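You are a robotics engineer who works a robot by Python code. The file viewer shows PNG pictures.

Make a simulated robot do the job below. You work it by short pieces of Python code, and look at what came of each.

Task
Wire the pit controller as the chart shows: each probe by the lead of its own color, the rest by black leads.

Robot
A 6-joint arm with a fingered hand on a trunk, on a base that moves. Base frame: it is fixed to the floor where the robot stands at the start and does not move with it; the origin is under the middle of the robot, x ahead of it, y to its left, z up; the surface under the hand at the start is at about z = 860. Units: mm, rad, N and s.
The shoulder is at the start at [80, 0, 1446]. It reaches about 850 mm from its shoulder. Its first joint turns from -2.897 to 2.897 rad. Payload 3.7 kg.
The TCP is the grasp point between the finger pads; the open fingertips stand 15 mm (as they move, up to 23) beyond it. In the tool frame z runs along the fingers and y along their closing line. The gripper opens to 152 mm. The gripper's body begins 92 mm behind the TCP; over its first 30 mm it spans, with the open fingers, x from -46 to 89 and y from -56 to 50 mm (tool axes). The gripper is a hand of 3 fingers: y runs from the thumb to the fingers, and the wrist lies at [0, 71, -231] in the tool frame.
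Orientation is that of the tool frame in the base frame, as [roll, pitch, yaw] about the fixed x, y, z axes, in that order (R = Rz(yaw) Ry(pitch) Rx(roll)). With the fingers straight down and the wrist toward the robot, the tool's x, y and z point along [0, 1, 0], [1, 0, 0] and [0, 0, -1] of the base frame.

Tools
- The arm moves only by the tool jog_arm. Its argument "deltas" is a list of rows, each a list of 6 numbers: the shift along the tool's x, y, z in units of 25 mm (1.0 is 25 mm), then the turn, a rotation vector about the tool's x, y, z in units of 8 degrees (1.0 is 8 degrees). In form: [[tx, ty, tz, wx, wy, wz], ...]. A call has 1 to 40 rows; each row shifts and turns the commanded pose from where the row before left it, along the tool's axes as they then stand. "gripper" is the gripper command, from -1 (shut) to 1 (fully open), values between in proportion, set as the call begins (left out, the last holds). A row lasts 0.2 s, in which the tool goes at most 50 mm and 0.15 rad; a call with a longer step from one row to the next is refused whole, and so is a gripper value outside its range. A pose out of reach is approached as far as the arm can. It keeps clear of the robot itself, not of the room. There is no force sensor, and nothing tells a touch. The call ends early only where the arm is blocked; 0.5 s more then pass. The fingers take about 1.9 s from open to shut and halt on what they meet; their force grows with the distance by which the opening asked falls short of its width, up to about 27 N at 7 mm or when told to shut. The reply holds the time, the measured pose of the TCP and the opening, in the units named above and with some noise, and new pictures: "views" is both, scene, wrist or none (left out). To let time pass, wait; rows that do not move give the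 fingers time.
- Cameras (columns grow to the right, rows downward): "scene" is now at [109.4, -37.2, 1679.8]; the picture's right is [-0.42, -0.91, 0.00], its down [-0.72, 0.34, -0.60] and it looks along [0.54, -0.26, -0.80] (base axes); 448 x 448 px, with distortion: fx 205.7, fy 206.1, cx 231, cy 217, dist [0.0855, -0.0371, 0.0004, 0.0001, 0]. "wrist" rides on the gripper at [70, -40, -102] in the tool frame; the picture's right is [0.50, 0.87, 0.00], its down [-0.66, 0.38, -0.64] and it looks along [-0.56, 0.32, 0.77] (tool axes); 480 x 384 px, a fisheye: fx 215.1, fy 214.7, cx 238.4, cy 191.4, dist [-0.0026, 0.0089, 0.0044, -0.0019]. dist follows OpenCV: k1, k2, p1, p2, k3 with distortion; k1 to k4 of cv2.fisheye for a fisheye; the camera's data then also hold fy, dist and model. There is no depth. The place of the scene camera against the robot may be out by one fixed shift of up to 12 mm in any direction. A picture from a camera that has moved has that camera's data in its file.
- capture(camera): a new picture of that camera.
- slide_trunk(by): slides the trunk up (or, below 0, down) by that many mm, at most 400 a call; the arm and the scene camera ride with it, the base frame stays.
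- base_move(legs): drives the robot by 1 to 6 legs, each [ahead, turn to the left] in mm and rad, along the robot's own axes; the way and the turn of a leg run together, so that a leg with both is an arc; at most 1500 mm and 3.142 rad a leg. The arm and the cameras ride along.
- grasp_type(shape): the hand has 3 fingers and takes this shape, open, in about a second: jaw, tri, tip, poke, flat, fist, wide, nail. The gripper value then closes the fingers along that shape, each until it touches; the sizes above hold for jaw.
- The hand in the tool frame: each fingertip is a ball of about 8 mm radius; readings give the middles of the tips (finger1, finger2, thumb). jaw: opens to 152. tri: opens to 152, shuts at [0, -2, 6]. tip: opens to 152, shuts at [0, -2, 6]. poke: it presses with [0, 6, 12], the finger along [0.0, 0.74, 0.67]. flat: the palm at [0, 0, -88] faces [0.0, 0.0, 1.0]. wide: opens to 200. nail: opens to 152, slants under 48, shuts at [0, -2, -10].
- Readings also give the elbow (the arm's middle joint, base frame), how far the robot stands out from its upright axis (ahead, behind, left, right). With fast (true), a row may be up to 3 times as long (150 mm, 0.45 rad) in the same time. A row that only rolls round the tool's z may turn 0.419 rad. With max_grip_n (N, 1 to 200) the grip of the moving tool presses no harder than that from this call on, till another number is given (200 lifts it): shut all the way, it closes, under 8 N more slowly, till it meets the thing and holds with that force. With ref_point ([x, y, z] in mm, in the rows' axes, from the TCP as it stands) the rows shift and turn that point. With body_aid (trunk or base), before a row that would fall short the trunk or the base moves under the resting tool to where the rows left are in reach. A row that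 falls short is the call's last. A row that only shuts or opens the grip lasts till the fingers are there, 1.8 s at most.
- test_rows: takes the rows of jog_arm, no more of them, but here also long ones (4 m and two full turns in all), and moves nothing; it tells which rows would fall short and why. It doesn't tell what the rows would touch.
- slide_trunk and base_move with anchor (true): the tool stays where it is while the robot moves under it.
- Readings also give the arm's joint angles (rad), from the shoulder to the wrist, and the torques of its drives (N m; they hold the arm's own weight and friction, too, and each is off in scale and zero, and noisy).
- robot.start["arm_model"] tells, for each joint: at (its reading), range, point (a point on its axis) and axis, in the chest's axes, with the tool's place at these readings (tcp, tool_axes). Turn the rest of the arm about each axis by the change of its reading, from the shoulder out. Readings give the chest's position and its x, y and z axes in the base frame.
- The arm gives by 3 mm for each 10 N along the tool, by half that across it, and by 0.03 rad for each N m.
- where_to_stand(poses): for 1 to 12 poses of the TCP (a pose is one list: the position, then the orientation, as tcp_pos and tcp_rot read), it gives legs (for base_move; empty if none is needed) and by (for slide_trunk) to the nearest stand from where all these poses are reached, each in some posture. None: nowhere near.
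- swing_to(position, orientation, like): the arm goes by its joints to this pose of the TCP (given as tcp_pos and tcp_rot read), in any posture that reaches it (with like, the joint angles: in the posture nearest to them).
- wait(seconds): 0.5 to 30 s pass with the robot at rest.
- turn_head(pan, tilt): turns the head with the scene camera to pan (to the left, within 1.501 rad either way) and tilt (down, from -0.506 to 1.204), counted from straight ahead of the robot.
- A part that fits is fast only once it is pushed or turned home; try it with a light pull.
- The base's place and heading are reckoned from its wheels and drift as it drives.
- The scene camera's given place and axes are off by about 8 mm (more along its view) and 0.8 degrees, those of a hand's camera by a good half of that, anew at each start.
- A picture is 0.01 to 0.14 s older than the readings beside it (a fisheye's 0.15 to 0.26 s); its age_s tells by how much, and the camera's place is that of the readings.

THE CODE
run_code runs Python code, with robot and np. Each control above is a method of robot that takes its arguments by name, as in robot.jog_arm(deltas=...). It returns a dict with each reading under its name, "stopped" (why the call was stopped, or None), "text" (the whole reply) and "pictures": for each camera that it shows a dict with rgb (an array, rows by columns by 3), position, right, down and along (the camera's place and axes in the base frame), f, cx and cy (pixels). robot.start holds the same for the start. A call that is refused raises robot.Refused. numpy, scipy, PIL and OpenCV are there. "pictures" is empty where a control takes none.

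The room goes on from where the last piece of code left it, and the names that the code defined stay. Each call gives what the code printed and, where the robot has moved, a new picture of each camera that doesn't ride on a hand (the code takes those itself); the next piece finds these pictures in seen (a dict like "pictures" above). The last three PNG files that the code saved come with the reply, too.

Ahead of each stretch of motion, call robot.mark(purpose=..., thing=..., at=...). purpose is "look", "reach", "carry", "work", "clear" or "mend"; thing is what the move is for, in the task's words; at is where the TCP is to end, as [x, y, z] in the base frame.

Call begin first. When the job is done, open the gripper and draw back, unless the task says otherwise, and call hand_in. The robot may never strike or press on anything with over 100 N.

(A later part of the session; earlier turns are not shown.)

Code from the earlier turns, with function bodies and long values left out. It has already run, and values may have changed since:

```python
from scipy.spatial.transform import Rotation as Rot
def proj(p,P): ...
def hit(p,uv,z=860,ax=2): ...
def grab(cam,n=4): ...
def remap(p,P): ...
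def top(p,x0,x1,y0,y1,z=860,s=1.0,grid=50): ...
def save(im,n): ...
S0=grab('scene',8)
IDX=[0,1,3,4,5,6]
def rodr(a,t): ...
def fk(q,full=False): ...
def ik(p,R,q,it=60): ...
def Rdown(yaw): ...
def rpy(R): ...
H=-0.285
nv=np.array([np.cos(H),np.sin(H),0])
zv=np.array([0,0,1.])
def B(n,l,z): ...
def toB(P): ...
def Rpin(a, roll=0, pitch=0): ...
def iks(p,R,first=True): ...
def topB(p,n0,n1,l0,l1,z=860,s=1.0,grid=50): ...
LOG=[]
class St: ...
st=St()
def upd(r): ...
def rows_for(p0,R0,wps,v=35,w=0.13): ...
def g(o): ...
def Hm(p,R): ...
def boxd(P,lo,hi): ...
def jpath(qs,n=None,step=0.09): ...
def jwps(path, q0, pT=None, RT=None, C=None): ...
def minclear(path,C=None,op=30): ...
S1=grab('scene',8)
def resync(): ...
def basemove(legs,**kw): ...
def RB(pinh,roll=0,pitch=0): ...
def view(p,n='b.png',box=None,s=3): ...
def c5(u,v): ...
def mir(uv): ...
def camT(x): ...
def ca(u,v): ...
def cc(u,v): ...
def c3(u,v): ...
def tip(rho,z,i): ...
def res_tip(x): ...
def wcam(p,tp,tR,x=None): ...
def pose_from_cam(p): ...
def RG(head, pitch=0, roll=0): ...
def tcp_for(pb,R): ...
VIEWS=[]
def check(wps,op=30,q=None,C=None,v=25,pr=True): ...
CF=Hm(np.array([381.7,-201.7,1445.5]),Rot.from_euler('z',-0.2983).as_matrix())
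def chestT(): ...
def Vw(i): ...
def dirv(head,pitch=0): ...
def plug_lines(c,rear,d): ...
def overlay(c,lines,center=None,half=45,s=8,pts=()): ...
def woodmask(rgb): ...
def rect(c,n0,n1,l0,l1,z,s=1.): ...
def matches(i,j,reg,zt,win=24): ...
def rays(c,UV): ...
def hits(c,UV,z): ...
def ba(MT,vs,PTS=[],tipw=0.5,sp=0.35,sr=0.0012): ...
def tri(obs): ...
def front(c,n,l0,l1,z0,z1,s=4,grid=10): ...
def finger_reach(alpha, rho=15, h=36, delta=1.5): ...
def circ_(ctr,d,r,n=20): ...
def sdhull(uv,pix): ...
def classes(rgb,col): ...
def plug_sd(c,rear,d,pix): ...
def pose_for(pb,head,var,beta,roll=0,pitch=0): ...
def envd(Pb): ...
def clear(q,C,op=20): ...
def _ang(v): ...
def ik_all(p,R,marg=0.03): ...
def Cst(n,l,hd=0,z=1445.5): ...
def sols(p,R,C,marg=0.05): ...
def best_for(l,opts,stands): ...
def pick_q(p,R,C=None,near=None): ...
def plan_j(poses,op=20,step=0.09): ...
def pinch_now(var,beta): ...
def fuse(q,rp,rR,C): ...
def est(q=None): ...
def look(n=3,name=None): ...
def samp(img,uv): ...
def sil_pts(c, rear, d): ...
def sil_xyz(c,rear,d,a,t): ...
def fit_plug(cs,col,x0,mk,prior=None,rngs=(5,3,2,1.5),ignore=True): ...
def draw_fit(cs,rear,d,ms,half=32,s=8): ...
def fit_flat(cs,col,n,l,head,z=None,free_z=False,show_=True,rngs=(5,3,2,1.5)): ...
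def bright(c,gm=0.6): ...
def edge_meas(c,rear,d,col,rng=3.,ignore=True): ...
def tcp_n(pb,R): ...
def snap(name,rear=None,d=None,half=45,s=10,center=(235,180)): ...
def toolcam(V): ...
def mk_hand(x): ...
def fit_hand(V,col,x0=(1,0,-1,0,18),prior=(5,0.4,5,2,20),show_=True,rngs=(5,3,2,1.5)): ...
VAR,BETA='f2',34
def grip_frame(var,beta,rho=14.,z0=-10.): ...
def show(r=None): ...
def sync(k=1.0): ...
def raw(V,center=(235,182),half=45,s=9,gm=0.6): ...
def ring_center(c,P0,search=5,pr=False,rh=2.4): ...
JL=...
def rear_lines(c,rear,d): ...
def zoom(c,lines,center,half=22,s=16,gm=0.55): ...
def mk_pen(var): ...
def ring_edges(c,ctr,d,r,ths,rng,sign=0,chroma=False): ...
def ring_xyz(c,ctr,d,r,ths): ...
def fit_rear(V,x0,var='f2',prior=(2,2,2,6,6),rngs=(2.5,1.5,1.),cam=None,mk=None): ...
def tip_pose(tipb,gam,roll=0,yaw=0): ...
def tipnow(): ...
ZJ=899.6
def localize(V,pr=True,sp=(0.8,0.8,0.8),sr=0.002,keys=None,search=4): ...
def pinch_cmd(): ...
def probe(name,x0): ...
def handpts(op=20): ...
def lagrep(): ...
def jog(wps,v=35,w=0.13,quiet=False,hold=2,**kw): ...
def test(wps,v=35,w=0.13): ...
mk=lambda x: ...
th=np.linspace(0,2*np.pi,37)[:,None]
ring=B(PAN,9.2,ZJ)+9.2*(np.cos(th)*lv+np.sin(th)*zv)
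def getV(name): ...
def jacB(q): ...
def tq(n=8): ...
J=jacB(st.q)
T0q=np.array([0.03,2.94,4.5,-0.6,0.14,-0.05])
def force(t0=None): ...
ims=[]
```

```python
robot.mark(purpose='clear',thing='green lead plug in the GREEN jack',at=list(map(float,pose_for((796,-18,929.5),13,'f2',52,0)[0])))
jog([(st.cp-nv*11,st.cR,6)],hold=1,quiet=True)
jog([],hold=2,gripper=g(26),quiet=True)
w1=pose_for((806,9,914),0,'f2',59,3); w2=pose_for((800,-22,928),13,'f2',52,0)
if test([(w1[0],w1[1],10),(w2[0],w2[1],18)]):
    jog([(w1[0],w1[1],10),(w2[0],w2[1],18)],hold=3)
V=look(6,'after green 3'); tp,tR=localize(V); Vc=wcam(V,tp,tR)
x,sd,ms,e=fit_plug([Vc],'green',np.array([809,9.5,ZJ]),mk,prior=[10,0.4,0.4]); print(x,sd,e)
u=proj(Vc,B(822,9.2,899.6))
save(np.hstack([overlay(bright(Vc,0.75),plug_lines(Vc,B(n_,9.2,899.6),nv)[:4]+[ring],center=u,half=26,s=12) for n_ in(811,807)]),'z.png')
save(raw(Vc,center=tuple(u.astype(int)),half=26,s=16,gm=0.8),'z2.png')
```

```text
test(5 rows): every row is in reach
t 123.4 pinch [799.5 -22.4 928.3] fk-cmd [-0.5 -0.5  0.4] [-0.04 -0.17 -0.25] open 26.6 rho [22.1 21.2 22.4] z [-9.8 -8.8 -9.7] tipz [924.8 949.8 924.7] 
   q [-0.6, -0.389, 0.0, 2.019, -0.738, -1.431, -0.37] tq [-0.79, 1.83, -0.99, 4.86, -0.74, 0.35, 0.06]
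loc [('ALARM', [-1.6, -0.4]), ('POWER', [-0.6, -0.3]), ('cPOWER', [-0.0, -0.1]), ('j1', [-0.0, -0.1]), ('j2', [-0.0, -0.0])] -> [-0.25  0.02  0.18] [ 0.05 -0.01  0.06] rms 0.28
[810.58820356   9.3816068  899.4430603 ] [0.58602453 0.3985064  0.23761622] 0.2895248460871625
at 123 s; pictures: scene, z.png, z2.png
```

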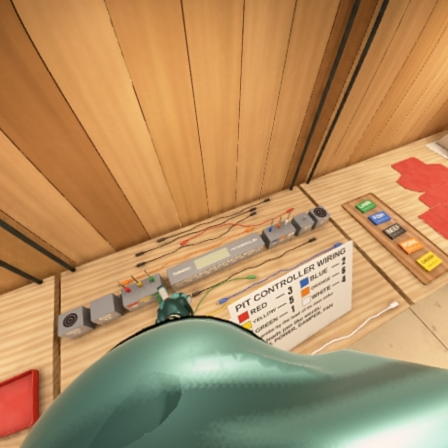

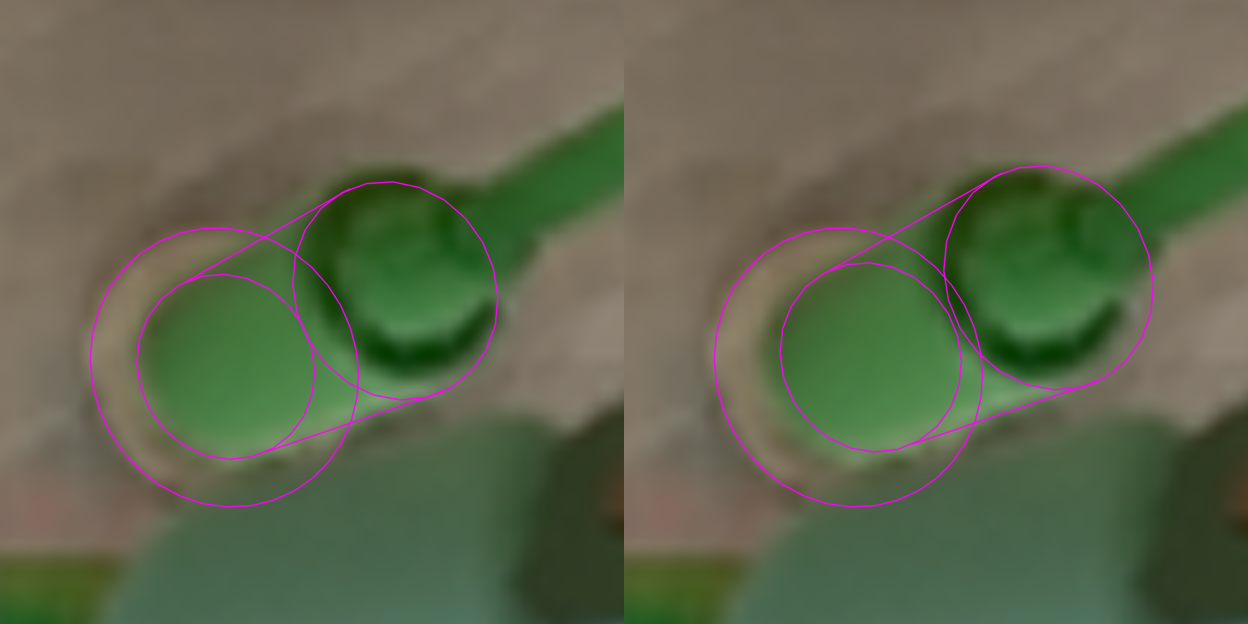

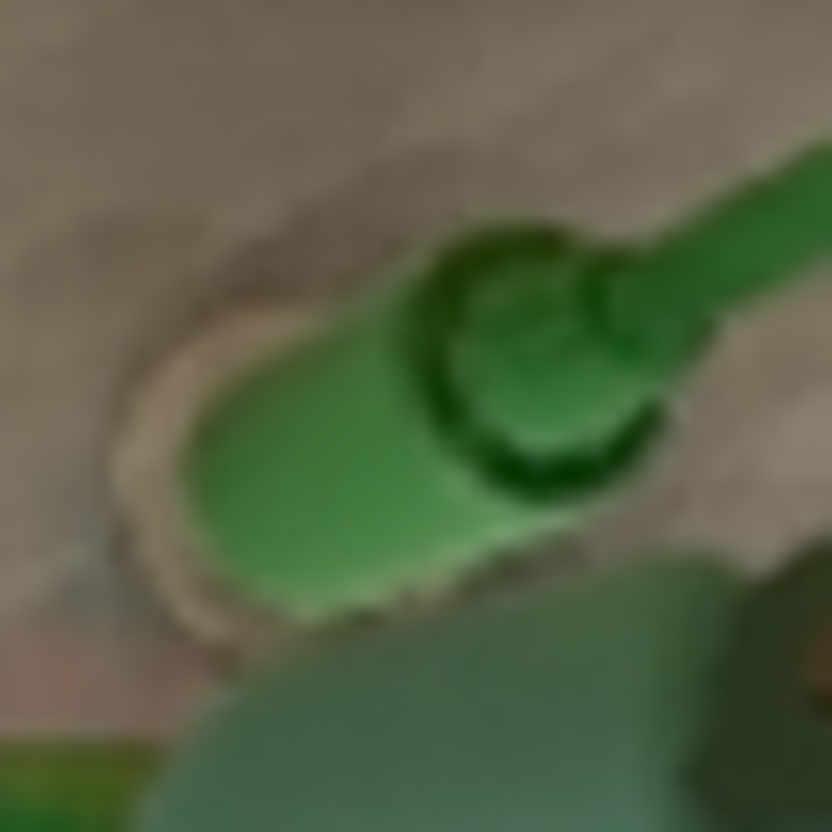

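```python
names=[k for k,v in globals().items() if isinstance(v,dict) and 'rgb' in v and v['rgb'].shape[0]==448]
print(names)
for k in names: print(k,toB(np.array(globals()[k]['position'])).round(0))
P0=robot.start['pictures']['scene']
ims=[P0['rgb']]+[globals()[k]['rgb'] for k in names]
while len(ims)%4: ims.append(ims[0]*0)
save(np.vstack([np.hstack(ims[i:i+4]) for i in range(0,len(ims),4)]),'s.png')
print([(i,p.get('name')) for i,p in enumerate(VIEWS)])
```

```text
['ps', 'S0', 'S1', 'S2', 'S']
ps [ 115.   -5. 1680.]
S0 [ 115.   -5. 1680.]
S1 [ 115.   -5. 1680.]
S2 [ 529. -125. 1680.]
S [ 530. -125. 1680.]
[(0, None), (1, None), (2, 'g_pre'), (3, 'g_pre2'), (4, 'g_down'), (5, 'g_closed'), (6, 'g_up'), (7, 'g_down2'), (8, 'g_closed2'), (9, 'g_up2'), (10, 'g_down3'), (11, 'g_closed3'), (12, 'g_lift'), (13, 'g_pen'), (14, 'g_pen_down'), (15, 'g_pen_closed'), (16, 'g_pen_lift'), (17, 'g_pen_closed2'), (18, 'g_pen_lift2'), (19, 'g_nail_pre'), (20, 'g_nail_down'), (21, 'g_nail_closed'), (22, 'g_nail_lift'), (23, 'g_nail_hold'), (24, 'g_nail_12'), (25, 'g_nail_high'), (26, 'g_np_pre'), (27, 'g_np_down'), (28, 'g_np_closed'), (29, 'g_np_lift'), (30, 'g_np_shut'), (31, 'g_np_22'), (32, 'g_panel1'), (33, 'g_panel2'), (34, 'g_preins'), (35, 'g_ins0'), (36, 'g_ins1'), (37, 'g_ins2'), (38, 'g_ins30'), (39, 'g_ins31'), (40, 'push'), (41, 'push'), (42, 'push'), (43, 'now'), (44, 'push'), (45, 'push'), (46, 'push'), (47, 'push'), (48, 'rel'), (49, 'after green'), (50, 'after green 2'), (51, 'regrip'), (52, 'push'), (53, 'push'), (54, 'push'), (55, 'push'), (56, 'push'), (57, 'push'), (58, 'push'), (59, 'push'), (60, 'after green 3')]
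at 123 s; pictures: s.png
```

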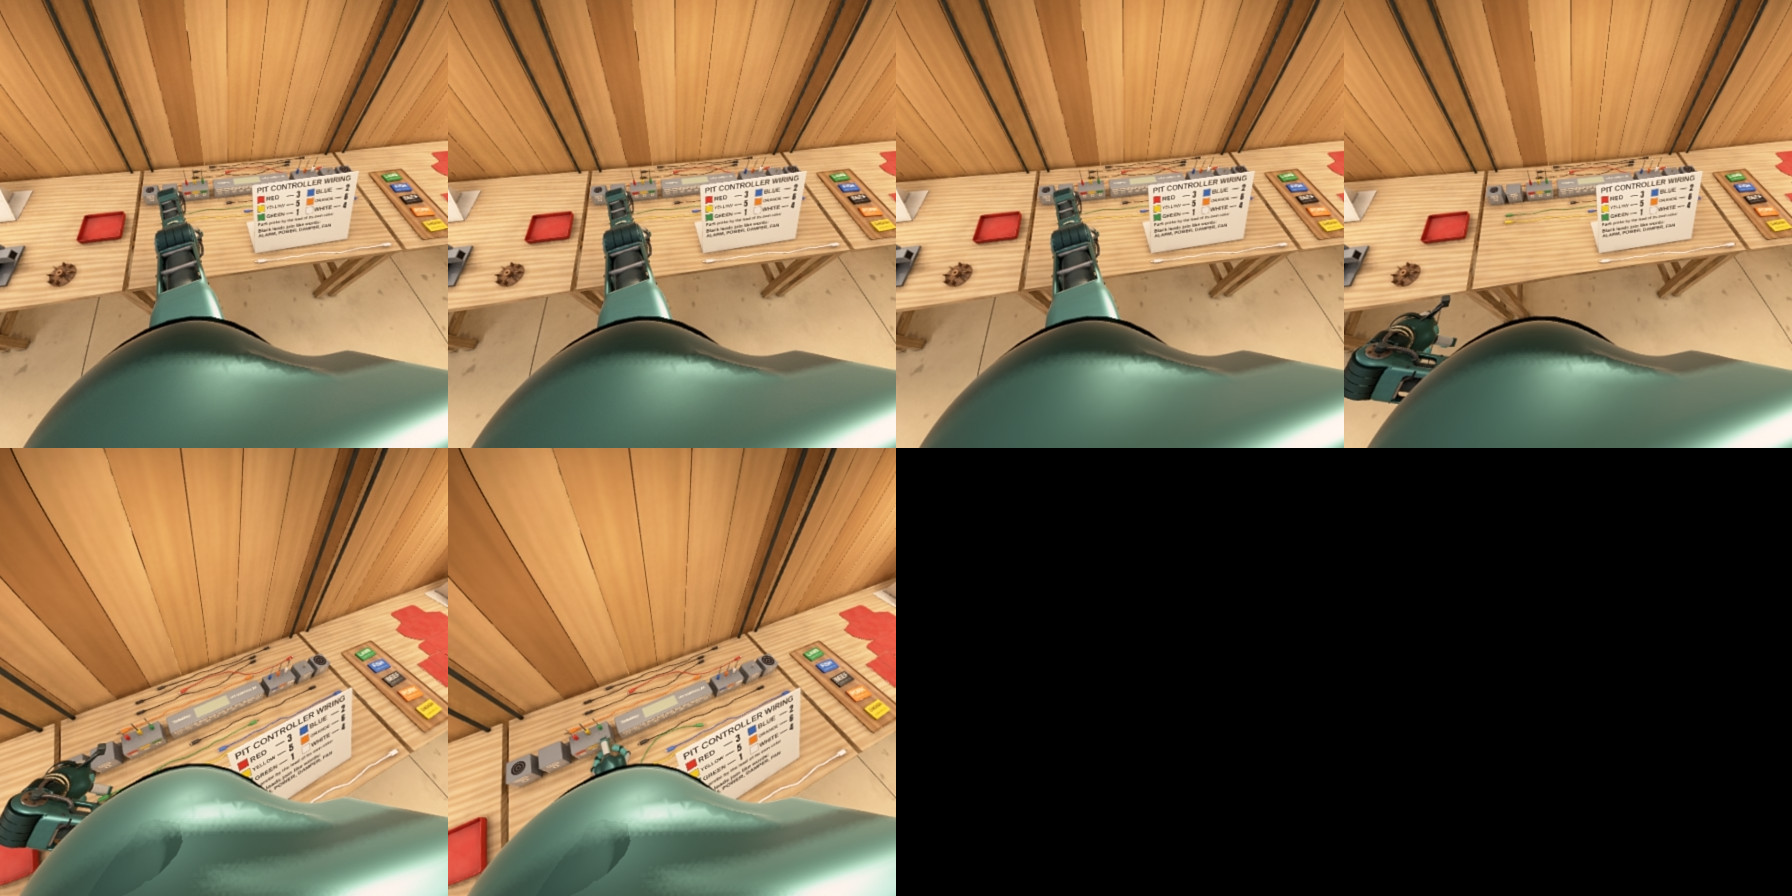

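```python
def logT(r): return Hm(np.array(r['chest position']),np.array(r['chest axes']).T)
for i,r in enumerate(LOG[:8]): print(i,r['clock'],r['joint angles'],r['chest position'])
def armov(c,r,ctr,half=80,s=6):
    T,pts,axs=fk(np.array(r['joint angles']),True); C=logT(r); T=C@T; pts=pts@C[:3,:3].T+C[:3,3]
    lines=[]
    for P,rad in [(pts[2],58),(pts[3],48),((pts[3]+pts[4])/2,48),(pts[4],48),(T[:3,3]-140*T[:3,2],46)]:
        v=P-c['position']; a=np.cross(v,[0.1,0.2,1]); a/=np.linalg.norm(a); b=np.cross(v,a); b/=np.linalg.norm(b)
        lines.append(P+rad*(np.cos(th)*a+np.sin(th)*b))
    lines.append(np.array([pts[2],pts[3],pts[4],pts[5],T[:3,3]]))
    return overlay(bright(c,0.7),lines,center=ctr,half=half,s=s)
r0=robot.start
a=armov(S0,r0,(185,255)); b=armov(S1,LOG[0] if np.allclose(LOG[0]['joint angles'],r0['joint angles'],atol=0.05)==False else LOG[1],(70,350))
save(np.hstack([a,b]),'s.png')
```

```text
0 0.0 [0.082, 0.874, 0.0, 0.44, -0.059, -2.011, -0.089] [0.2, 0.5, 1446.2]
1 0.9 [0.082, 0.874, 0.0, 0.44, -0.059, -2.011, -0.089] [0.2, 0.5, 1446.2]
2 4.0 [-0.452, 0.51, 0.0, 1.236, -0.318, -1.861, -1.23] [-0.2, 1.0, 1446.2]
3 7.0 [-0.986, 0.154, 0.0, 2.009, -0.572, -1.7, -2.37] [-0.3, 0.5, 1446.2]
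4 11.6 [-0.986, 0.154, 0.0, 2.009, -0.571, -1.702, -2.368] [380.2, -202.4, 1444.9]
5 12.5 [-0.986, 0.154, 0.0, 2.009, -0.572, -1.702, -2.368] [383.1, -202.0, 1445.8]
6 15.1 [-1.025, 0.133, 0.0, 1.899, -0.576, -1.602, -2.283] [382.6, -201.8, 1445.8]
7 15.6 [-1.023, 0.131, 0.0, 1.899, -0.574, -1.602, -2.283] [382.6, -201.9, 1445.8]
at 123 s; pictures: s.png
```

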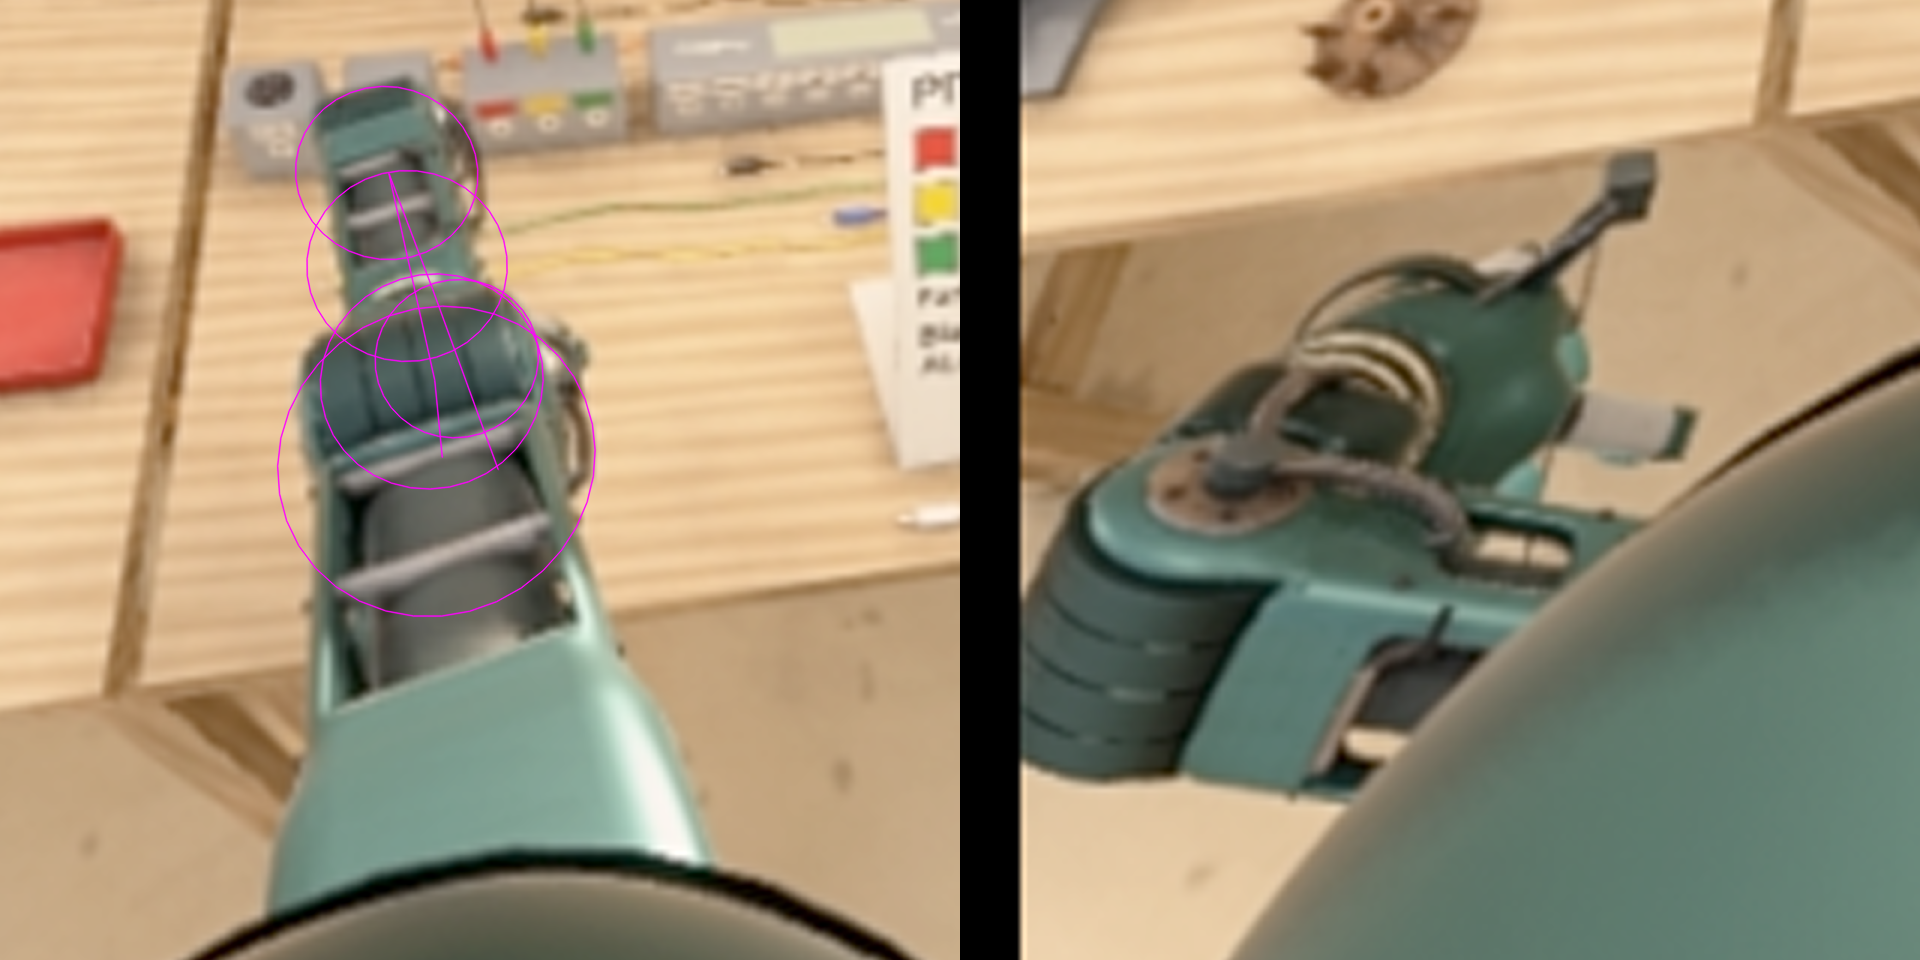

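```python
import re
def qrows(qs):
    rows=[]; Ta=CF@fk(st.q); p,R=Ta[:3,3],Ta[:3,:3]
    for q in qs:
        T=CF@fk(q); rows.append([float(x) for x in np.r_[R.T@(T[:3,3]-p)/25,Rot.from_matrix(R.T@T[:3,:3]).as_rotvec()/np.radians(8)]]); p,R=T[:3,3],T[:3,:3]
    return rows
for q1 in (-1.3,-0.9,-0.6,-0.3,0,0.3,0.6,0.9):
    qa=st.q.copy(); qa[0]=q1; qa[1]=-0.2; qb=qa.copy(); qb[1]=-0.9
    qs=jpath([st.q,qa],n=8)+jpath([qa,qb],n=28)
    t=robot.test_rows(deltas=qrows(qs))['text'].split('\n')[0]
    m=re.search(r'row (\d+)',t) if 'fall short' in t else None
    if m:
        q=qs[int(m.group(1))-1]; print(q1,q.round(2),'elbow',fk(q,True)[1][2].round(0),t[t.find('(row'):][:70])
    else: print(q1,t)
```

```text
-1.3 every row is in reach
-0.9 every row is in reach
-0.6 [-0.6  -0.43  0.    2.02 -0.74 -1.43 -0.37] elbow [ -10.  -61. -325.] (row 17: the arm would meet the robot's body; short by 13.0 mm and 0.0
-0.3 [-0.3  -0.4   0.    2.02 -0.74 -1.43 -0.37] elbow [ -16.  -30. -328.] (row 16: the arm would meet the robot's body; short by 11.0 mm and 0.0
0 [ 0.   -0.43  0.    2.02 -0.74 -1.43 -0.37] elbow [ -29.    0. -325.] (row 17: the arm would meet the robot's body; short by 14.0 mm and 0.0
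0.3 [ 0.3  -0.4   0.    2.02 -0.74 -1.43 -0.37] elbow [ -16.   30. -328.] (row 16: the arm would meet the robot's body; short by 11.0 mm and 0.0
0.6 [ 0.6  -0.43  0.    2.02 -0.74 -1.43 -0.37] elbow [ -10.   61. -325.] (row 17: the arm would meet the robot's body; short by 12.0 mm and 0.0
0.9 [ 0.9  -0.77  0.    2.02 -0.74 -1.43 -0.37] elbow [ -53.  168. -268.] (row 31: the arm would meet the robot's body; short by 9.0 mm and 0.01
at 123 s; pictures: scene
```

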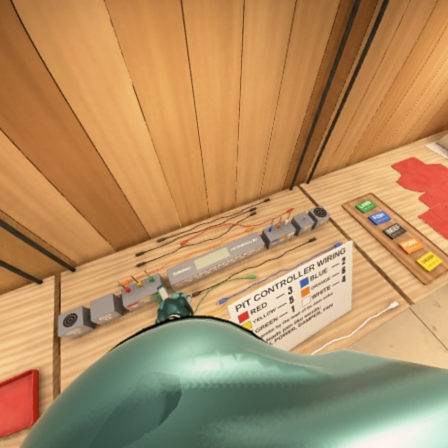

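```python
def handpts(op=20):
    P=[(74.5,-42.6,-108,13),(50,-28,-118,8),(0,0,-115,47),(0,0,-140,45),(0,15,-165,38),(0,45,-200,38),(0,71,-231,42)]
    rho=op/2+8
    for az in(30,150,270):
        c,s_=np.cos(np.radians(az)),np.sin(np.radians(az))
        for r_,z_,w in((rho,-10,8),(rho+12,-13.5,8.5),(rho+24,-17,9),(rho*0.85+37,-30,9),(rho*0.7+50,-43,11),(rho*0.35+47,-66,11),(42,-88,14)): P.append((r_*c,r_*s_,z_,w))
    return np.array(P,float)
TS=np.linspace(0,1,12)[:,None]
def armpts(q,C):
    T,pts,axs=fk(q,True); pts=pts@C[:3,:3].T+C[:3,3]
    return np.vstack([pts[1]+TS*(pts[2]-pts[1]),pts[2]+TS[:5]/TS[4]*(pts[3]-pts[2]),pts[3]+TS*(pts[4]-pts[3])]),np.r_[[58]*12,[55,54,52,50,46],[42]*12],C@T
def clear(q,C,op=20):
    A,ra,T=armpts(q,C); hp=handpts(op); P=np.vstack([hp[:,:3]@T[:3,:3].T+T[:3,3],A]); rad=np.r_[hp[:,3],ra]
    return {k:round(float((v-rad).min())) for k,v in envd(toB(P)).items()}
def selfok(q): return q[1]>=(-0.36 if abs(q[0])<0.95 else -0.7)
def baseok(n,l,hd):
    h=np.radians(hd)
    if n-70*np.cos(h)+110*abs(np.sin(h))>418: return False
    for ll in(300,400,-725,-880):
        if np.hypot(max(470-n,0),max(abs(l-ll)-25,0))<315: return False
    return True
def armclear(q,C):
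    A,ra,T=armpts(q,C); e=envd(toB(A)); return min(float((v-ra).min()) for v in e.values())
def best_stand(poses,stands,top=4,marg=0.08):
    res=[]
    for s_ in stands:
        C=Cst(*s_); c=1e9; qs=[]
        for p,R in poses:
            so=[q for q in sols(p,R,C,marg) if selfok(q)]
            if qs: so=[q for q in so if np.abs(q-qs[-1]).max()<1.0]
            if not so: c=-999; break
            qs.append(so[0]); c=min(c,armclear(so[0],C))
        if c>-999: res.append((round(c),s_,qs[-1].round(2)))
    res.sort(key=lambda r:-r[0]); return res[:top]
JL.update({})
JE=dict(JL); JE.update(j6=-330,cDAMPER=-367,cFAN=-404,BLUE=-479,ORANGE=-519,WHITE=-559,DAMPER=-644,FAN=-735)
def insposes(k,var,roll,gam=52): return [pose_for((n_,JE[k],ZJ+dz),0,var,g_,roll) for n_,g_,dz in((800,gam-6,0),(812,gam,1))]
p,R=pose_for((812,0,900),0,'f2',52,-30); print('wrist for roll -30',toB(p+R@np.array([0,71,-231])).round(0))
for roll in(-25,-30,-35,-40):
    for op in(8,20):
        p,R=pose_for((812,0,900),0,'f2',52,roll); hp=handpts(op); P=toB(hp[:,:3]@R.T+p); print(roll,op,{k:round(float((v-hp[:,3]).min()),1) for k,v in envd(P).items() if k in('table','boxes')})
stL=[(n,l,hd,z) for n in(420,450,480) for l in(-50,-90,-150) for hd in(-20,0,20) for z in range(1200,1480,40) if baseok(n,l,hd)]
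print(len(stL))
for k in('cFAN','cDAMPER','j6','j4'):
    for roll in(-28,-35):
        print(k,roll,best_stand(insposes(k,'f2',roll),stL,3))
```

```text
wrist for roll -30 [ 664.  138. 1016.]
-25 8 {'table': 11.7, 'boxes': 0.0}
-25 20 {'table': 8.6, 'boxes': -0.5}
-30 8 {'table': 7.7, 'boxes': -0.9}
-30 20 {'table': 4.4, 'boxes': -0.5}
-35 8 {'table': 3.8, 'boxes': -1.6}
-35 20 {'table': 0.4, 'boxes': -2.0}
-40 8 {'table': 0.2, 'boxes': -2.0}
-40 20 {'table': -3.5, 'boxes': -3.9}
105
cFAN -28 [(5, (480, -50, 0, 1280), array([ 1.13, -0.12,  0.  ,  2.15,  0.01, -0.85, -2.03])), (-3, (480, -90, 0, 1280), array([ 1.05, -0.23,  0.  ,  2.24, -0.09, -0.84, -1.93])), (-5, (450, -50, 0, 1280), array([ 1.02, -0.08,  0.  ,  2.11, -0.12, -0.85, -1.9 ]))]
cFAN -35 [(9, (480, -50, 0, 1280), array([ 1.1 , -0.17,  0.  ,  2.13, -0.05, -0.67, -2.02])), (1, (480, -50, 0, 1320), array([ 1.1 , -0.19,  0.  ,  1.99, -0.06, -0.51, -2.  ])), (-6, (480, -50, 0, 1360), array([ 1.1 , -0.2 ,  0.  ,  1.85, -0.09, -0.36, -1.98]))]
cDAMPER -28 [(5, (480, -50, 0, 1280), array([ 1.05, -0.22,  0.  ,  2.24, -0.08, -0.84, -1.93])), (-1, (450, -50, 0, 1280), array([ 0.94, -0.17,  0.  ,  2.2 , -0.22, -0.86, -1.8 ])), (-1, (480, -50, 0, 1320), array([ 1.05, -0.25,  0.  ,  2.11, -0.09, -0.68, -1.91]))]
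cDAMPER -35 [(12, (480, -50, 0, 1280), array([ 1.02, -0.27,  0.  ,  2.21, -0.18, -0.66, -1.89])), (3, (420, -50, 20, 1280), array([ 1.21, -0.09,  0.  ,  2.05,  2.74,  0.72,  1.46])), (0, (450, -50, 0, 1320), array([ 0.9 , -0.24,  0.  ,  2.03,  2.7 ,  0.55,  1.52]))]
j6 -28 [(10, (480, -50, 0, 1280), array([ 0.95, -0.32,  0.  ,  2.31, -0.21, -0.83, -1.81])), (6, (450, -50, 0, 1280), array([ 0.83, -0.26,  0.  ,  2.27, -0.35, -0.88, -1.67])), (5, (420, -50, 20, 1280), array([ 1.15, -0.12,  0.  ,  2.15, -0.38, -0.9 , -1.64]))]
j6 -35 [(16, (420, -50, 20, 1280), array([ 1.11, -0.17,  0.  ,  2.13, -0.54, -0.76, -1.55])), (16, (450, -50, 0, 1280), array([ 0.78, -0.3 ,  0.  ,  2.24,  2.62,  0.73,  1.58])), (13, (450, -50, 0, 1320), array([ 0.78, -0.32,  0.  ,  2.1 ,  2.5 ,  0.6 ,  1.73]))]
j4 -28 [(43, (420, -50, 20, 1320), array([ 0.88, -0.29,  0.  ,  2.14, -0.73, -0.88, -1.25])), (42, (420, -50, 20, 1360), array([ 0.88, -0.3 ,  0.  ,  2.  , -0.83, -0.77, -1.1 ])), (41, (420, -50, 20, 1400), array([ 0.88, -0.29,  0.  ,  1.84,  2.18,  0.68,  2.22]))]
j4 -35 [(57, (420, -50, 20, 1320), array([ 0.82, -0.32,  0.  ,  2.1 , -0.95, -0.82, -1.09])), (57, (420, -50, 20, 1360), array([ 0.82, -0.32,  0.  ,  1.94, -1.08, -0.74, -0.9 ])), (56, (420, -50, 20, 1400), array([ 0.82, -0.3 ,  0.  ,  1.78,  1.9 ,  0.68,  2.45]))]
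at 123 s; pictures: none, as the robot has not moved
```

```python
def pickposes(n,l,head,var,beta=34): return [pose_for((n,l,z),head,var,beta) for z in(915,871)]
picks={'greenR':(762,-325,-105),'black0L':(772,-112,90),'blueL':(728,-195,90),'yellowL':(721,203,88),'yellowR':(700,-380,-90),'whiteL':(455,-195,90),
'orangeL':(975,120,90),'orangeR':(975,-450,-90),'redL':(1028,-140,100),'redR':(978,-690,-90),'b1L':(1008,50,90),'b1R':(1035,-515,-85),'b2L':(1035,45,90),'b3L':(1035,-55,90)}
for nm,(n,l,h) in picks.items():
    for base in((422,-87,-0.8),(480,-50,0)):
        out=[]
        for var in('f2','f1'):
            r=best_stand(pickposes(n,l,h,var),[base+(z,) for z in(1240,1280,1320,1360,1400,1445,1478)],7)
            out.append((var,sorted([(s[3],c) for c,s,q in r])))
        print(nm,base[:2],out)
```

```text
greenR (422, -87) [('f2', []), ('f1', [(1280, -6), (1320, -12), (1360, -21), (1400, -28), (1445, -34), (1478, -35)])]
greenR (480, -50) [('f2', []), ('f1', [(1280, 21), (1320, 11), (1360, 2), (1400, -5), (1445, -12), (1478, -16)])]
black0L (422, -87) [('f2', [(1320, -11), (1360, -18)]), ('f1', [])]
black0L (480, -50) [('f2', []), ('f1', [])]
blueL (422, -87) [('f2', []), ('f1', [])]
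blueL (480, -50) [('f2', [(1400, -43), (1445, -43), (1478, -44)]), ('f1', [])]
yellowL (422, -87) [('f2', [(1280, 22), (1320, 57), (1360, 63), (1400, 75), (1445, 92), (1478, 105)]), ('f1', [])]
yellowL (480, -50) [('f2', [(1320, 33), (1360, 36), (1400, 48), (1445, 65), (1478, 79)]), ('f1', [])]
yellowR (422, -87) [('f2', []), ('f1', [(1320, -43), (1360, -43), (1400, -43), (1445, -42), (1478, -40)])]
yellowR (480, -50) [('f2', [(1478, -24)]), ('f1', [(1320, -44), (1360, -40), (1400, -43), (1445, -43), (1478, -42)])]
whiteL (422, -87) [('f2', []), ('f1', [(1445, 51), (1478, 51)])]
whiteL (480, -50) [('f2', []), ('f1', [(1445, 31), (1478, 38)])]
orangeL (422, -87) [('f2', [(1240, -22), (1280, -16), (1320, -9), (1360, -3), (1400, 3), (1445, 7), (1478, 9)]), ('f1', [])]
orangeL (480, -50) [('f2', [(1240, -27), (1280, -21), (1320, -14), (1360, -7), (1400, 0), (1445, 5), (1478, 7)]), ('f1', [])]
orangeR (422, -87) [('f2', []), ('f1', [(1240, -54), (1280, -53), (1320, -47), (1360, -34), (1400, -11)])]
orangeR (480, -50) [('f2', []), ('f1', [(1240, -11), (1280, -18), (1320, -20), (1360, -17), (1400, -3), (1445, 25)])]
redL (422, -87) [('f2', [(1240, -9), (1280, -12)]), ('f1', [])]
redL (480, -50) [('f2', [(1240, 9)]), ('f1', [])]
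redR (422, -87) [('f2', []), ('f1', [])]
redR (480, -50) [('f2', []), ('f1', [])]
b1L (422, -87) [('f2', [(1240, 7), (1280, 9), (1320, 13), (1360, 18), (1400, 24), (1445, 31), (1478, 36)]), ('f1', [])]
b1L (480, -50) [('f2', [(1240, 1), (1280, 2), (1320, 5), (1360, 10), (1400, 16), (1445, 23), (1478, 29)]), ('f1', [])]
b1R (422, -87) [('f2', []), ('f1', [(1240, -30)])]
b1R (480, -50) [('f2', []), ('f1', [(1240, -21), (1280, 2)])]
b2L (422, -87) [('f2', [(1240, 12), (1280, 14), (1320, 18), (1360, 25), (1400, 33), (1445, 46)]), ('f1', [])]
b2L (480, -50) [('f2', [(1240, -2), (1280, 6), (1320, 7), (1360, 12), (1400, 20), (1445, 31), (1478, 39)]), ('f1', [])]
b3L (422, -87) [('f2', [(1240, 20), (1280, 18), (1320, 17), (1360, 19), (1400, 28), (1445, 51)]), ('f1', [])]
b3L (480, -50) [('f2', [(1240, 0), (1280, 22), (1320, 46), (1360, 51), (1400, 53), (1445, 59), (1478, 71)]), ('f1', [])]
at 123 s; pictures: none, as the robot has not moved
```

```python
line=[(n,-55,0,z) for n in(120,180,240,300,360,420,480) for z in(1240,1320,1400,1478)]
for nm,(n,l,h) in picks.items():
    for var in('f2','f1','th'):
        r=best_stand(pickposes(n,l,h,var),line,3,marg=0.05)
        if r: print(nm,var,[(c,s[0],s[3]) for c,s,q in r],r[0][2])
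```

```text
greenR f2 [(-9, 360, 1478)] [ 0.46  0.64  0.    0.46 -0.27 -1.67  0.56]
greenR f1 [(10, 480, 1320), (-2, 420, 1320), (-4, 360, 1240)] [ 0.79 -0.12  0.    2.22  0.14 -1.49  1.94]
greenR th [(53, 480, 1320), (52, 480, 1400), (45, 480, 1478)] [ 0.38 -0.08  0.    1.94 -1.27 -1.54 -1.88]
black0L f2 [(-4, 420, 1320), (-11, 300, 1240), (-13, 360, 1320)] [ 0.6  -0.07  0.    2.16  0.47 -1.66 -2.89]
blueL f2 [(-41, 240, 1320), (-43, 120, 1240), (-43, 180, 1240)] [ 0.58  0.38  0.    1.56  0.46 -1.51 -2.94]
yellowL f2 [(177, 120, 1400), (177, 180, 1478), (177, 240, 1478)] [-0.36  0.65  0.    0.78 -0.09 -0.82 -2.  ]
yellowL f1 [(72, 300, 1478)] [-0.4   0.51  0.    0.72  0.39 -1.71 -0.31]
yellowL th [(112, 120, 1320), (112, 180, 1400), (112, 240, 1400)] [-0.16  0.83  0.    0.49  1.34 -1.32  1.38]
yellowR f2 [(-25, 480, 1478), (-31, 300, 1478), (-40, 360, 1478)] [ 0.87  0.06  0.    1.41 -0.56 -1.72 -0.18]
yellowR f1 [(-40, 180, 1320), (-40, 300, 1400), (-41, 120, 1240)] [ 0.56  0.47  0.    1.4   0.17 -1.28  1.88]
yellowR th [(13, 480, 1320), (3, 480, 1400), (2, 420, 1320)] [ 0.82 -0.27  0.    2.11 -0.97 -0.93 -2.17]
whiteL f2 [(158, 120, 1478), (158, 180, 1478), (158, 240, 1478)] [ 0.87  0.02  0.    1.45  0.59 -1.25  2.85]
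whiteL f1 [(51, 420, 1478), (38, 480, 1478), (22, 480, 1400)] [ 1.5  -0.19  0.    1.67 -0.58 -1.7  -2.22]
orangeL f2 [(9, 420, 1478), (7, 480, 1478), (6, 360, 1400)] [-0.21  0.46  0.    0.81  0.07 -0.66 -2.27]
orangeL th [(17, 360, 1240), (17, 420, 1320), (17, 480, 1320)] [ 0.    0.81  0.    0.85  1.29 -1.6   1.66]
orangeR f1 [(-5, 480, 1400), (-14, 480, 1240), (-23, 480, 1320)] [ 0.71  0.55  0.    0.96  0.3  -0.96  1.62]
orangeR th [(35, 480, 1400), (12, 480, 1320), (0, 420, 1240)] [ 0.49  0.71  0.    0.41 -1.51 -1.02 -1.2 ]
redL f2 [(10, 420, 1240), (8, 480, 1240)] [ 0.36  0.76  0.    1.18  0.44 -1.5  -2.9 ]
b1L f2 [(35, 420, 1478), (31, 360, 1400), (29, 480, 1478)] [-0.04  0.61  0.    0.54  0.27 -0.56 -2.58]
b1L th [(58, 480, 1400), (49, 420, 1320), (31, 480, 1320)] [ 0.16  0.58  0.    0.67  1.26 -1.63  1.22]
b1R f1 [(29, 480, 1320), (-24, 480, 1240)] [ 0.75  0.99  0.    0.39  0.41 -0.88  1.42]
b1R th [(1, 480, 1240)] [ 0.55  0.84  0.    0.79 -1.19 -0.98 -1.84]
b2L f2 [(40, 480, 1478), (30, 420, 1400), (25, 360, 1320)] [-0.03  0.42  0.    0.88  0.23 -0.71 -2.53]
b2L th [(31, 420, 1240), (31, 480, 1320), (-9, 480, 1240)] [ 0.14  0.84  0.    0.79  1.3  -1.72  1.59]
b3L f2 [(68, 480, 1478), (50, 480, 1400), (47, 420, 1400)] [ 0.21  0.46  0.    0.81  0.41 -0.76 -2.87]
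b3L th [(31, 480, 1320), (15, 420, 1240)] [ 0.36  0.72  0.    0.72  1.23 -1.87  1.34]
at 123 s; pictures: none, as the robot has not moved
```

```python
D=np.eye(4)
def upd(r):
    st.r=r; st.p=D[:3,:3]@np.array(r['tcp_pos'])+D[:3,3]; st.R=D[:3,:3]@Rot.from_euler('xyz',r['tcp_rot']).as_matrix(); st.q=np.array(r['joint angles'])
    st.chest=D[:3,:3]@np.array(r['chest position'])+D[:3,3]; st.cax=D[:3,:3]@np.array(r['chest axes']).T; st.tips=np.array(r['fingertips']); LOG.append({k:v for k,v in r.items() if k not in('pictures','text')})
    if abs(st.chest[2]-CF[2,3])>4 and not getattr(st,'moving',0): print('!! chest z',st.chest[2],CF[2,3])
    return r
def setCF(C,keep=True):
    global CF
    T=C@np.linalg.inv(CF)@Hm(st.cp,st.cR); CF=C
    if keep: st.cp=T[:3,3]; st.cR=Rot.from_matrix(T[:3,:3]).as_matrix()
def where(): print('base',toB(CF[:3,3]).round(1),'hd %.1f'%np.degrees(np.arctan2(CF[1,0],CF[0,0])-H))
def basemove(legs,**kw):
    st.moving=1; r=upd(robot.base_move(legs=[[float(a),float(b)] for a,b in legs],**kw)); st.moving=0
    if r['stopped']: print('STOPPED',r['text'])
    hd=np.arctan2(st.cax[1,0],st.cax[0,0]); z=CF[2,3] if abs(st.chest[2]-CF[2,3])<3 else st.chest[2]
    setCF(Hm(np.r_[st.chest[:2],z],Rot.from_euler('z',hd).as_matrix()))
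    if kw.get('anchor'): st.cp,st.cR=est()
    where(); show(); return r
def trunk(z,**kw):
    st.moving=1; by=float(z-CF[2,3]); r=upd(robot.slide_trunk(by=by,**kw)); st.moving=0
    if r['stopped']: print('STOPPED',r['text'])
    C=CF.copy(); C[2,3]=z if abs(st.chest[2]-z)<2.5 else st.chest[2]; setCF(C)
    if kw.get('anchor'): st.cp,st.cR=est()
    where(); show(); return r
def grab(cam,n=4):
    ims=[robot.capture(camera=cam)['pictures'][cam] for i in range(n)]
    p=dict(ims[-1]); p['rgb']=np.mean([i['rgb'] for i in ims],0).round().astype(np.uint8)
    for k in ['position','right','down','along']: p[k]=D[:3,:3]@np.mean([i[k] for i in ims],0)
    p['position']=p['position']+D[:3,3]
    return p
for nb in(300,260,220):
    C=Cst(nb,-85,-0.8)
    for var in('f2','f1','th'):
        for hd in(-60,-90):
            p,R=pose_for((565,-120,965),hd,var,50)
            print(nb,var,hd,[(q.round(2).tolist(),selfok(q),clear(q,C,10)['chart']) for q in sols(p,R,C)])
print(st.q)
```

```text
300 f2 -60 []
300 f2 -90 []
300 f1 -60 [([-0.77, -0.65, 0.0, 2.3, -0.57, -1.17, 2.68], np.False_, 33)]
300 f1 -90 []
300 th -60 []
300 th -90 []
260 f2 -60 []
260 f2 -90 []
260 f1 -60 [([-0.54, -0.55, 0.0, 2.26, -0.44, -1.11, 2.42], np.False_, 33)]
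260 f1 -90 [([-0.6, -0.3, 0.0, 2.12, -0.68, -1.5, 2.87], np.True_, 32)]
260 th -60 [([-0.9, -0.3, 0.0, 1.81, -1.55, -1.93, -1.5], np.True_, 33)]
260 th -90 []
220 f2 -60 []
220 f2 -90 []
220 f1 -60 [([-0.41, -0.43, 0.0, 2.2, -0.34, -1.11, 2.26], np.False_, 33)]
220 f1 -90 [([-0.5, -0.19, 0.0, 2.03, -0.64, -1.46, 2.78], np.True_, 32)]
220 th -60 [([-0.76, -0.22, 0.0, 1.75, -1.56, -1.79, -1.52], np.True_, 33)]
220 th -90 []
[-0.6   -0.389  0.     2.019 -0.738 -1.431 -0.37 ]
at 123 s; pictures: none, as the robot has not moved
```

```python
C=Cst(262,-85,-0.8)
tgt=pose_for((610,-100,965),0,'f2',22)
print([(q.round(2).tolist(),selfok(q),clear(q,C,26)) for q in sols(*tgt,C)])
print(min(clear(st.q,Cst(n_,-86,-0.8),26)['chart'] for n_ in range(260,423,10)))
robot.mark(purpose='reach',thing='chart stand, which hides the jacks behind it',at=list(map(float,tgt[0])))
basemove([[-160,0]])
bad,path=check([tgt],op=26)
if bad<0.01 and test([tgt]): jog([tgt],hold=3)
V=look(4,'chart1'); view(V,'w.png',s=2)
```

```text
[]
92
base [ 266.8  -84.  1445.5] hd -0.8
t 125.0 pinch [644.1 -19.8 928. ] fk-cmd [0.3 0.3 0.1] [ 0.03 -0.15 -0.27] open 26.6 rho [22.1 21.2 22.4] z [-9.8 -8.8 -9.7] tipz [924.5 949.6 924.4] 
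   q [-0.6, -0.386, 0.0, 2.016, -0.738, -1.429, -0.368] tq [0.15, 1.64, -0.59, 4.7, -0.51, 0.38, -0.02]
ik err 0.0880 margins [2.33 0.78 0.37 2.18 0.   1.97] maxstep 0.11 qend [-0.22 -0.18  0.    2.2  -0.66 -2.01 -1.03] {'table': 60, 'wall': 423, 'boxes': 170, 'probeL': 207, 'probeR': 423, 'chart': 16}
at 125 s; pictures: scene, w.png
```

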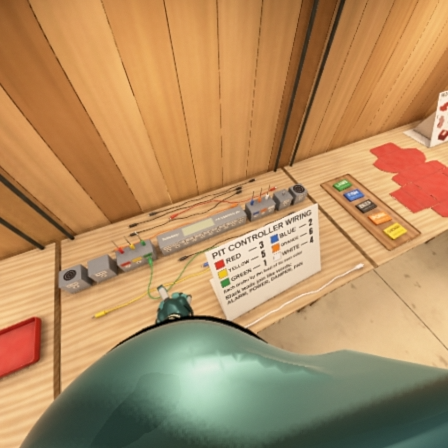

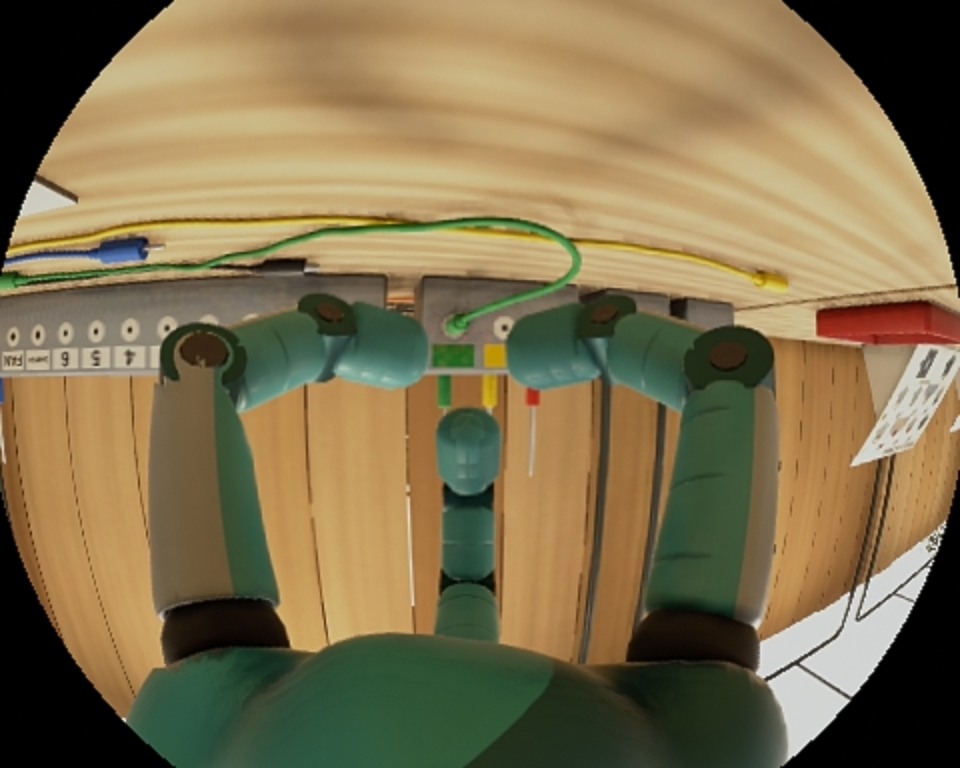

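```python
S=grab('scene',6)
view(V,'a.png',box=(400,140,480,260),s=8); view(S,'b.png',box=(140,190,340,340),s=6); view(S,'c.png',box=(398,80,448,160),s=10)
```

```text
at 125 s; pictures: a.png, b.png, c.png
```

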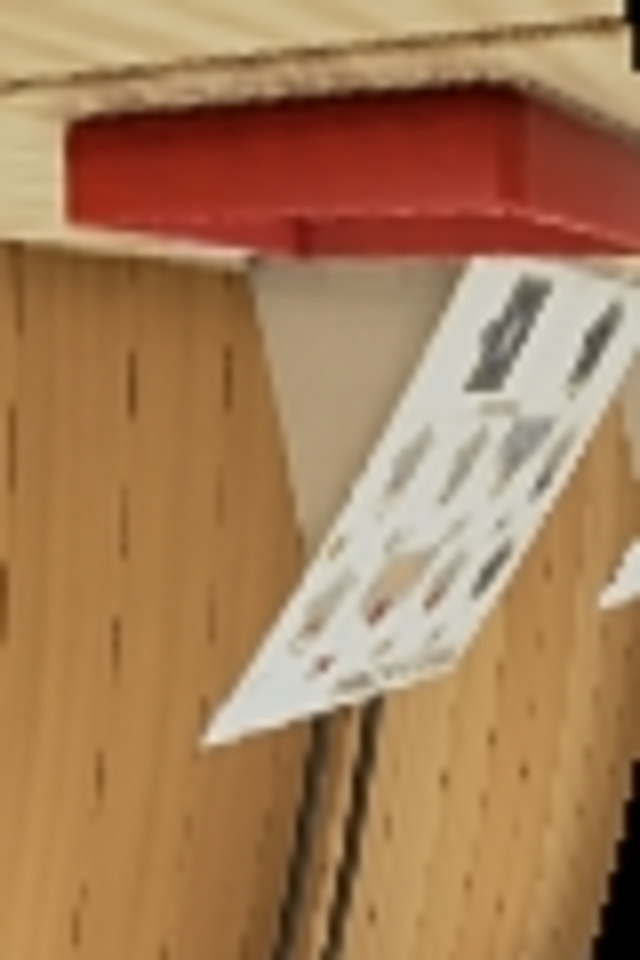

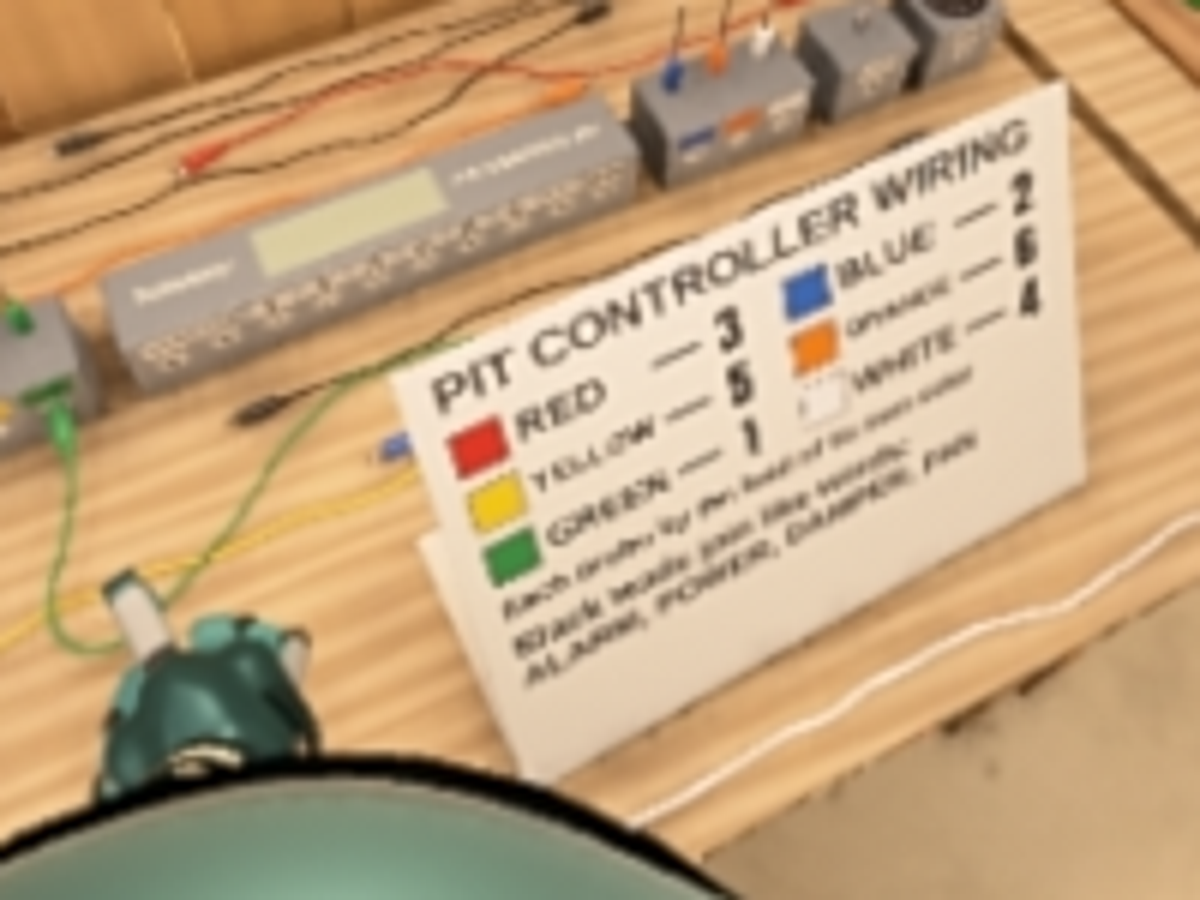

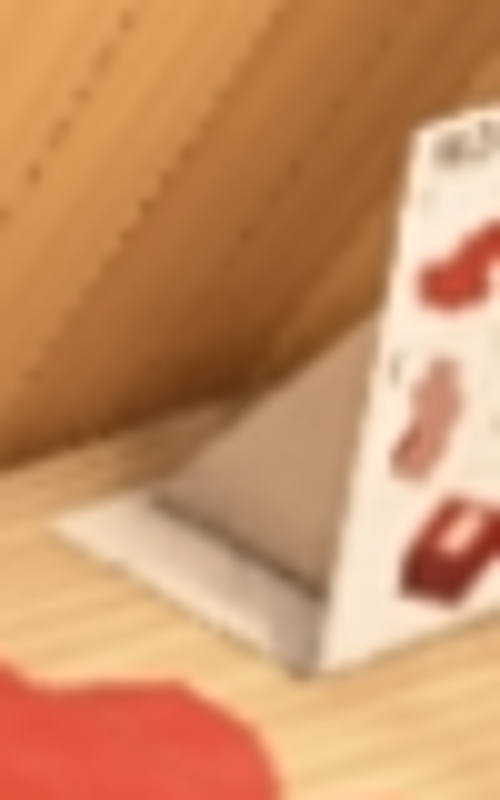

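```python
for hd in(0,-20,-40,-55):
    for gm in(35,45,55):
        for pb in((600,-105,930),(640,-105,930),(640,-105,1000)):
            tgt=pose_for(pb,hd,'f2',gm); so=[q for q in sols(*tgt,CF,0.03)]
            if so:
                c=wcam(V,*tgt)
                print(hd,gm,pb,so[0].round(2).tolist(),bool(selfok(so[0])),clear(so[0],CF,26)['chart'],'cam',toB(c['position']).round(0))
```

```text
0 35 (600, -105, 930) [-0.26, -0.39, 0.0, 2.16, -0.63, -1.7, -0.72] False 11 cam [ 486. -102.  964.]
0 35 (640, -105, 930) [-0.22, -0.27, 0.0, 2.08, -0.63, -1.7, -0.78] True 27 cam [ 526. -102.  964.]
0 35 (640, -105, 1000) [-0.22, -0.21, 0.0, 2.31, -0.67, -1.93, -0.95] True 11 cam [ 526. -102. 1034.]
0 45 (600, -105, 930) [-0.33, -0.49, 0.0, 2.15, -0.68, -1.51, -0.5] False 12 cam [ 482. -102.  943.]
0 45 (640, -105, 930) [-0.26, -0.37, 0.0, 2.08, -0.67, -1.51, -0.59] False 26 cam [ 522. -102.  943.]
0 45 (640, -105, 1000) [-0.26, -0.34, 0.0, 2.33, -0.67, -1.73, -0.76] True 12 cam [ 522. -102. 1013.]
0 55 (600, -105, 930) [-0.42, -0.57, 0.0, 2.09, -0.78, -1.35, -0.23] False 13 cam [ 481. -102.  923.]
0 55 (640, -105, 930) [-0.31, -0.46, 0.0, 2.04, -0.75, -1.31, -0.36] False 26 cam [ 521. -102.  923.]
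0 55 (640, -105, 1000) [-0.31, -0.45, 0.0, 2.3, -0.72, -1.51, -0.54] False 14 cam [ 521. -102.  993.]
-20 35 (640, -105, 930) [-0.31, -0.17, 0.0, 2.0, -0.64, -1.97, -0.43] True 36 cam [534. -63. 964.]
-20 45 (600, -105, 930) [-0.49, -0.36, 0.0, 2.07, -0.69, -1.88, -0.14] False 27 cam [490. -62. 943.]
-20 45 (640, -105, 930) [-0.41, -0.25, 0.0, 1.99, -0.7, -1.84, -0.23] True 38 cam [530. -62. 943.]
-20 55 (600, -105, 930) [-0.64, -0.42, 0.0, 2.01, -0.77, -1.8, 0.12] False 27 cam [489. -62. 923.]
-20 55 (640, -105, 930) [-0.51, -0.32, 0.0, 1.95, -0.79, -1.74, 0.0] True 40 cam [529. -62. 923.]
-20 55 (640, -105, 1000) [-0.51, -0.3, 0.0, 2.2, -0.84, -1.92, -0.2] True 27 cam [529. -62. 993.]
at 125 s; pictures: none, as the robot has not moved
```

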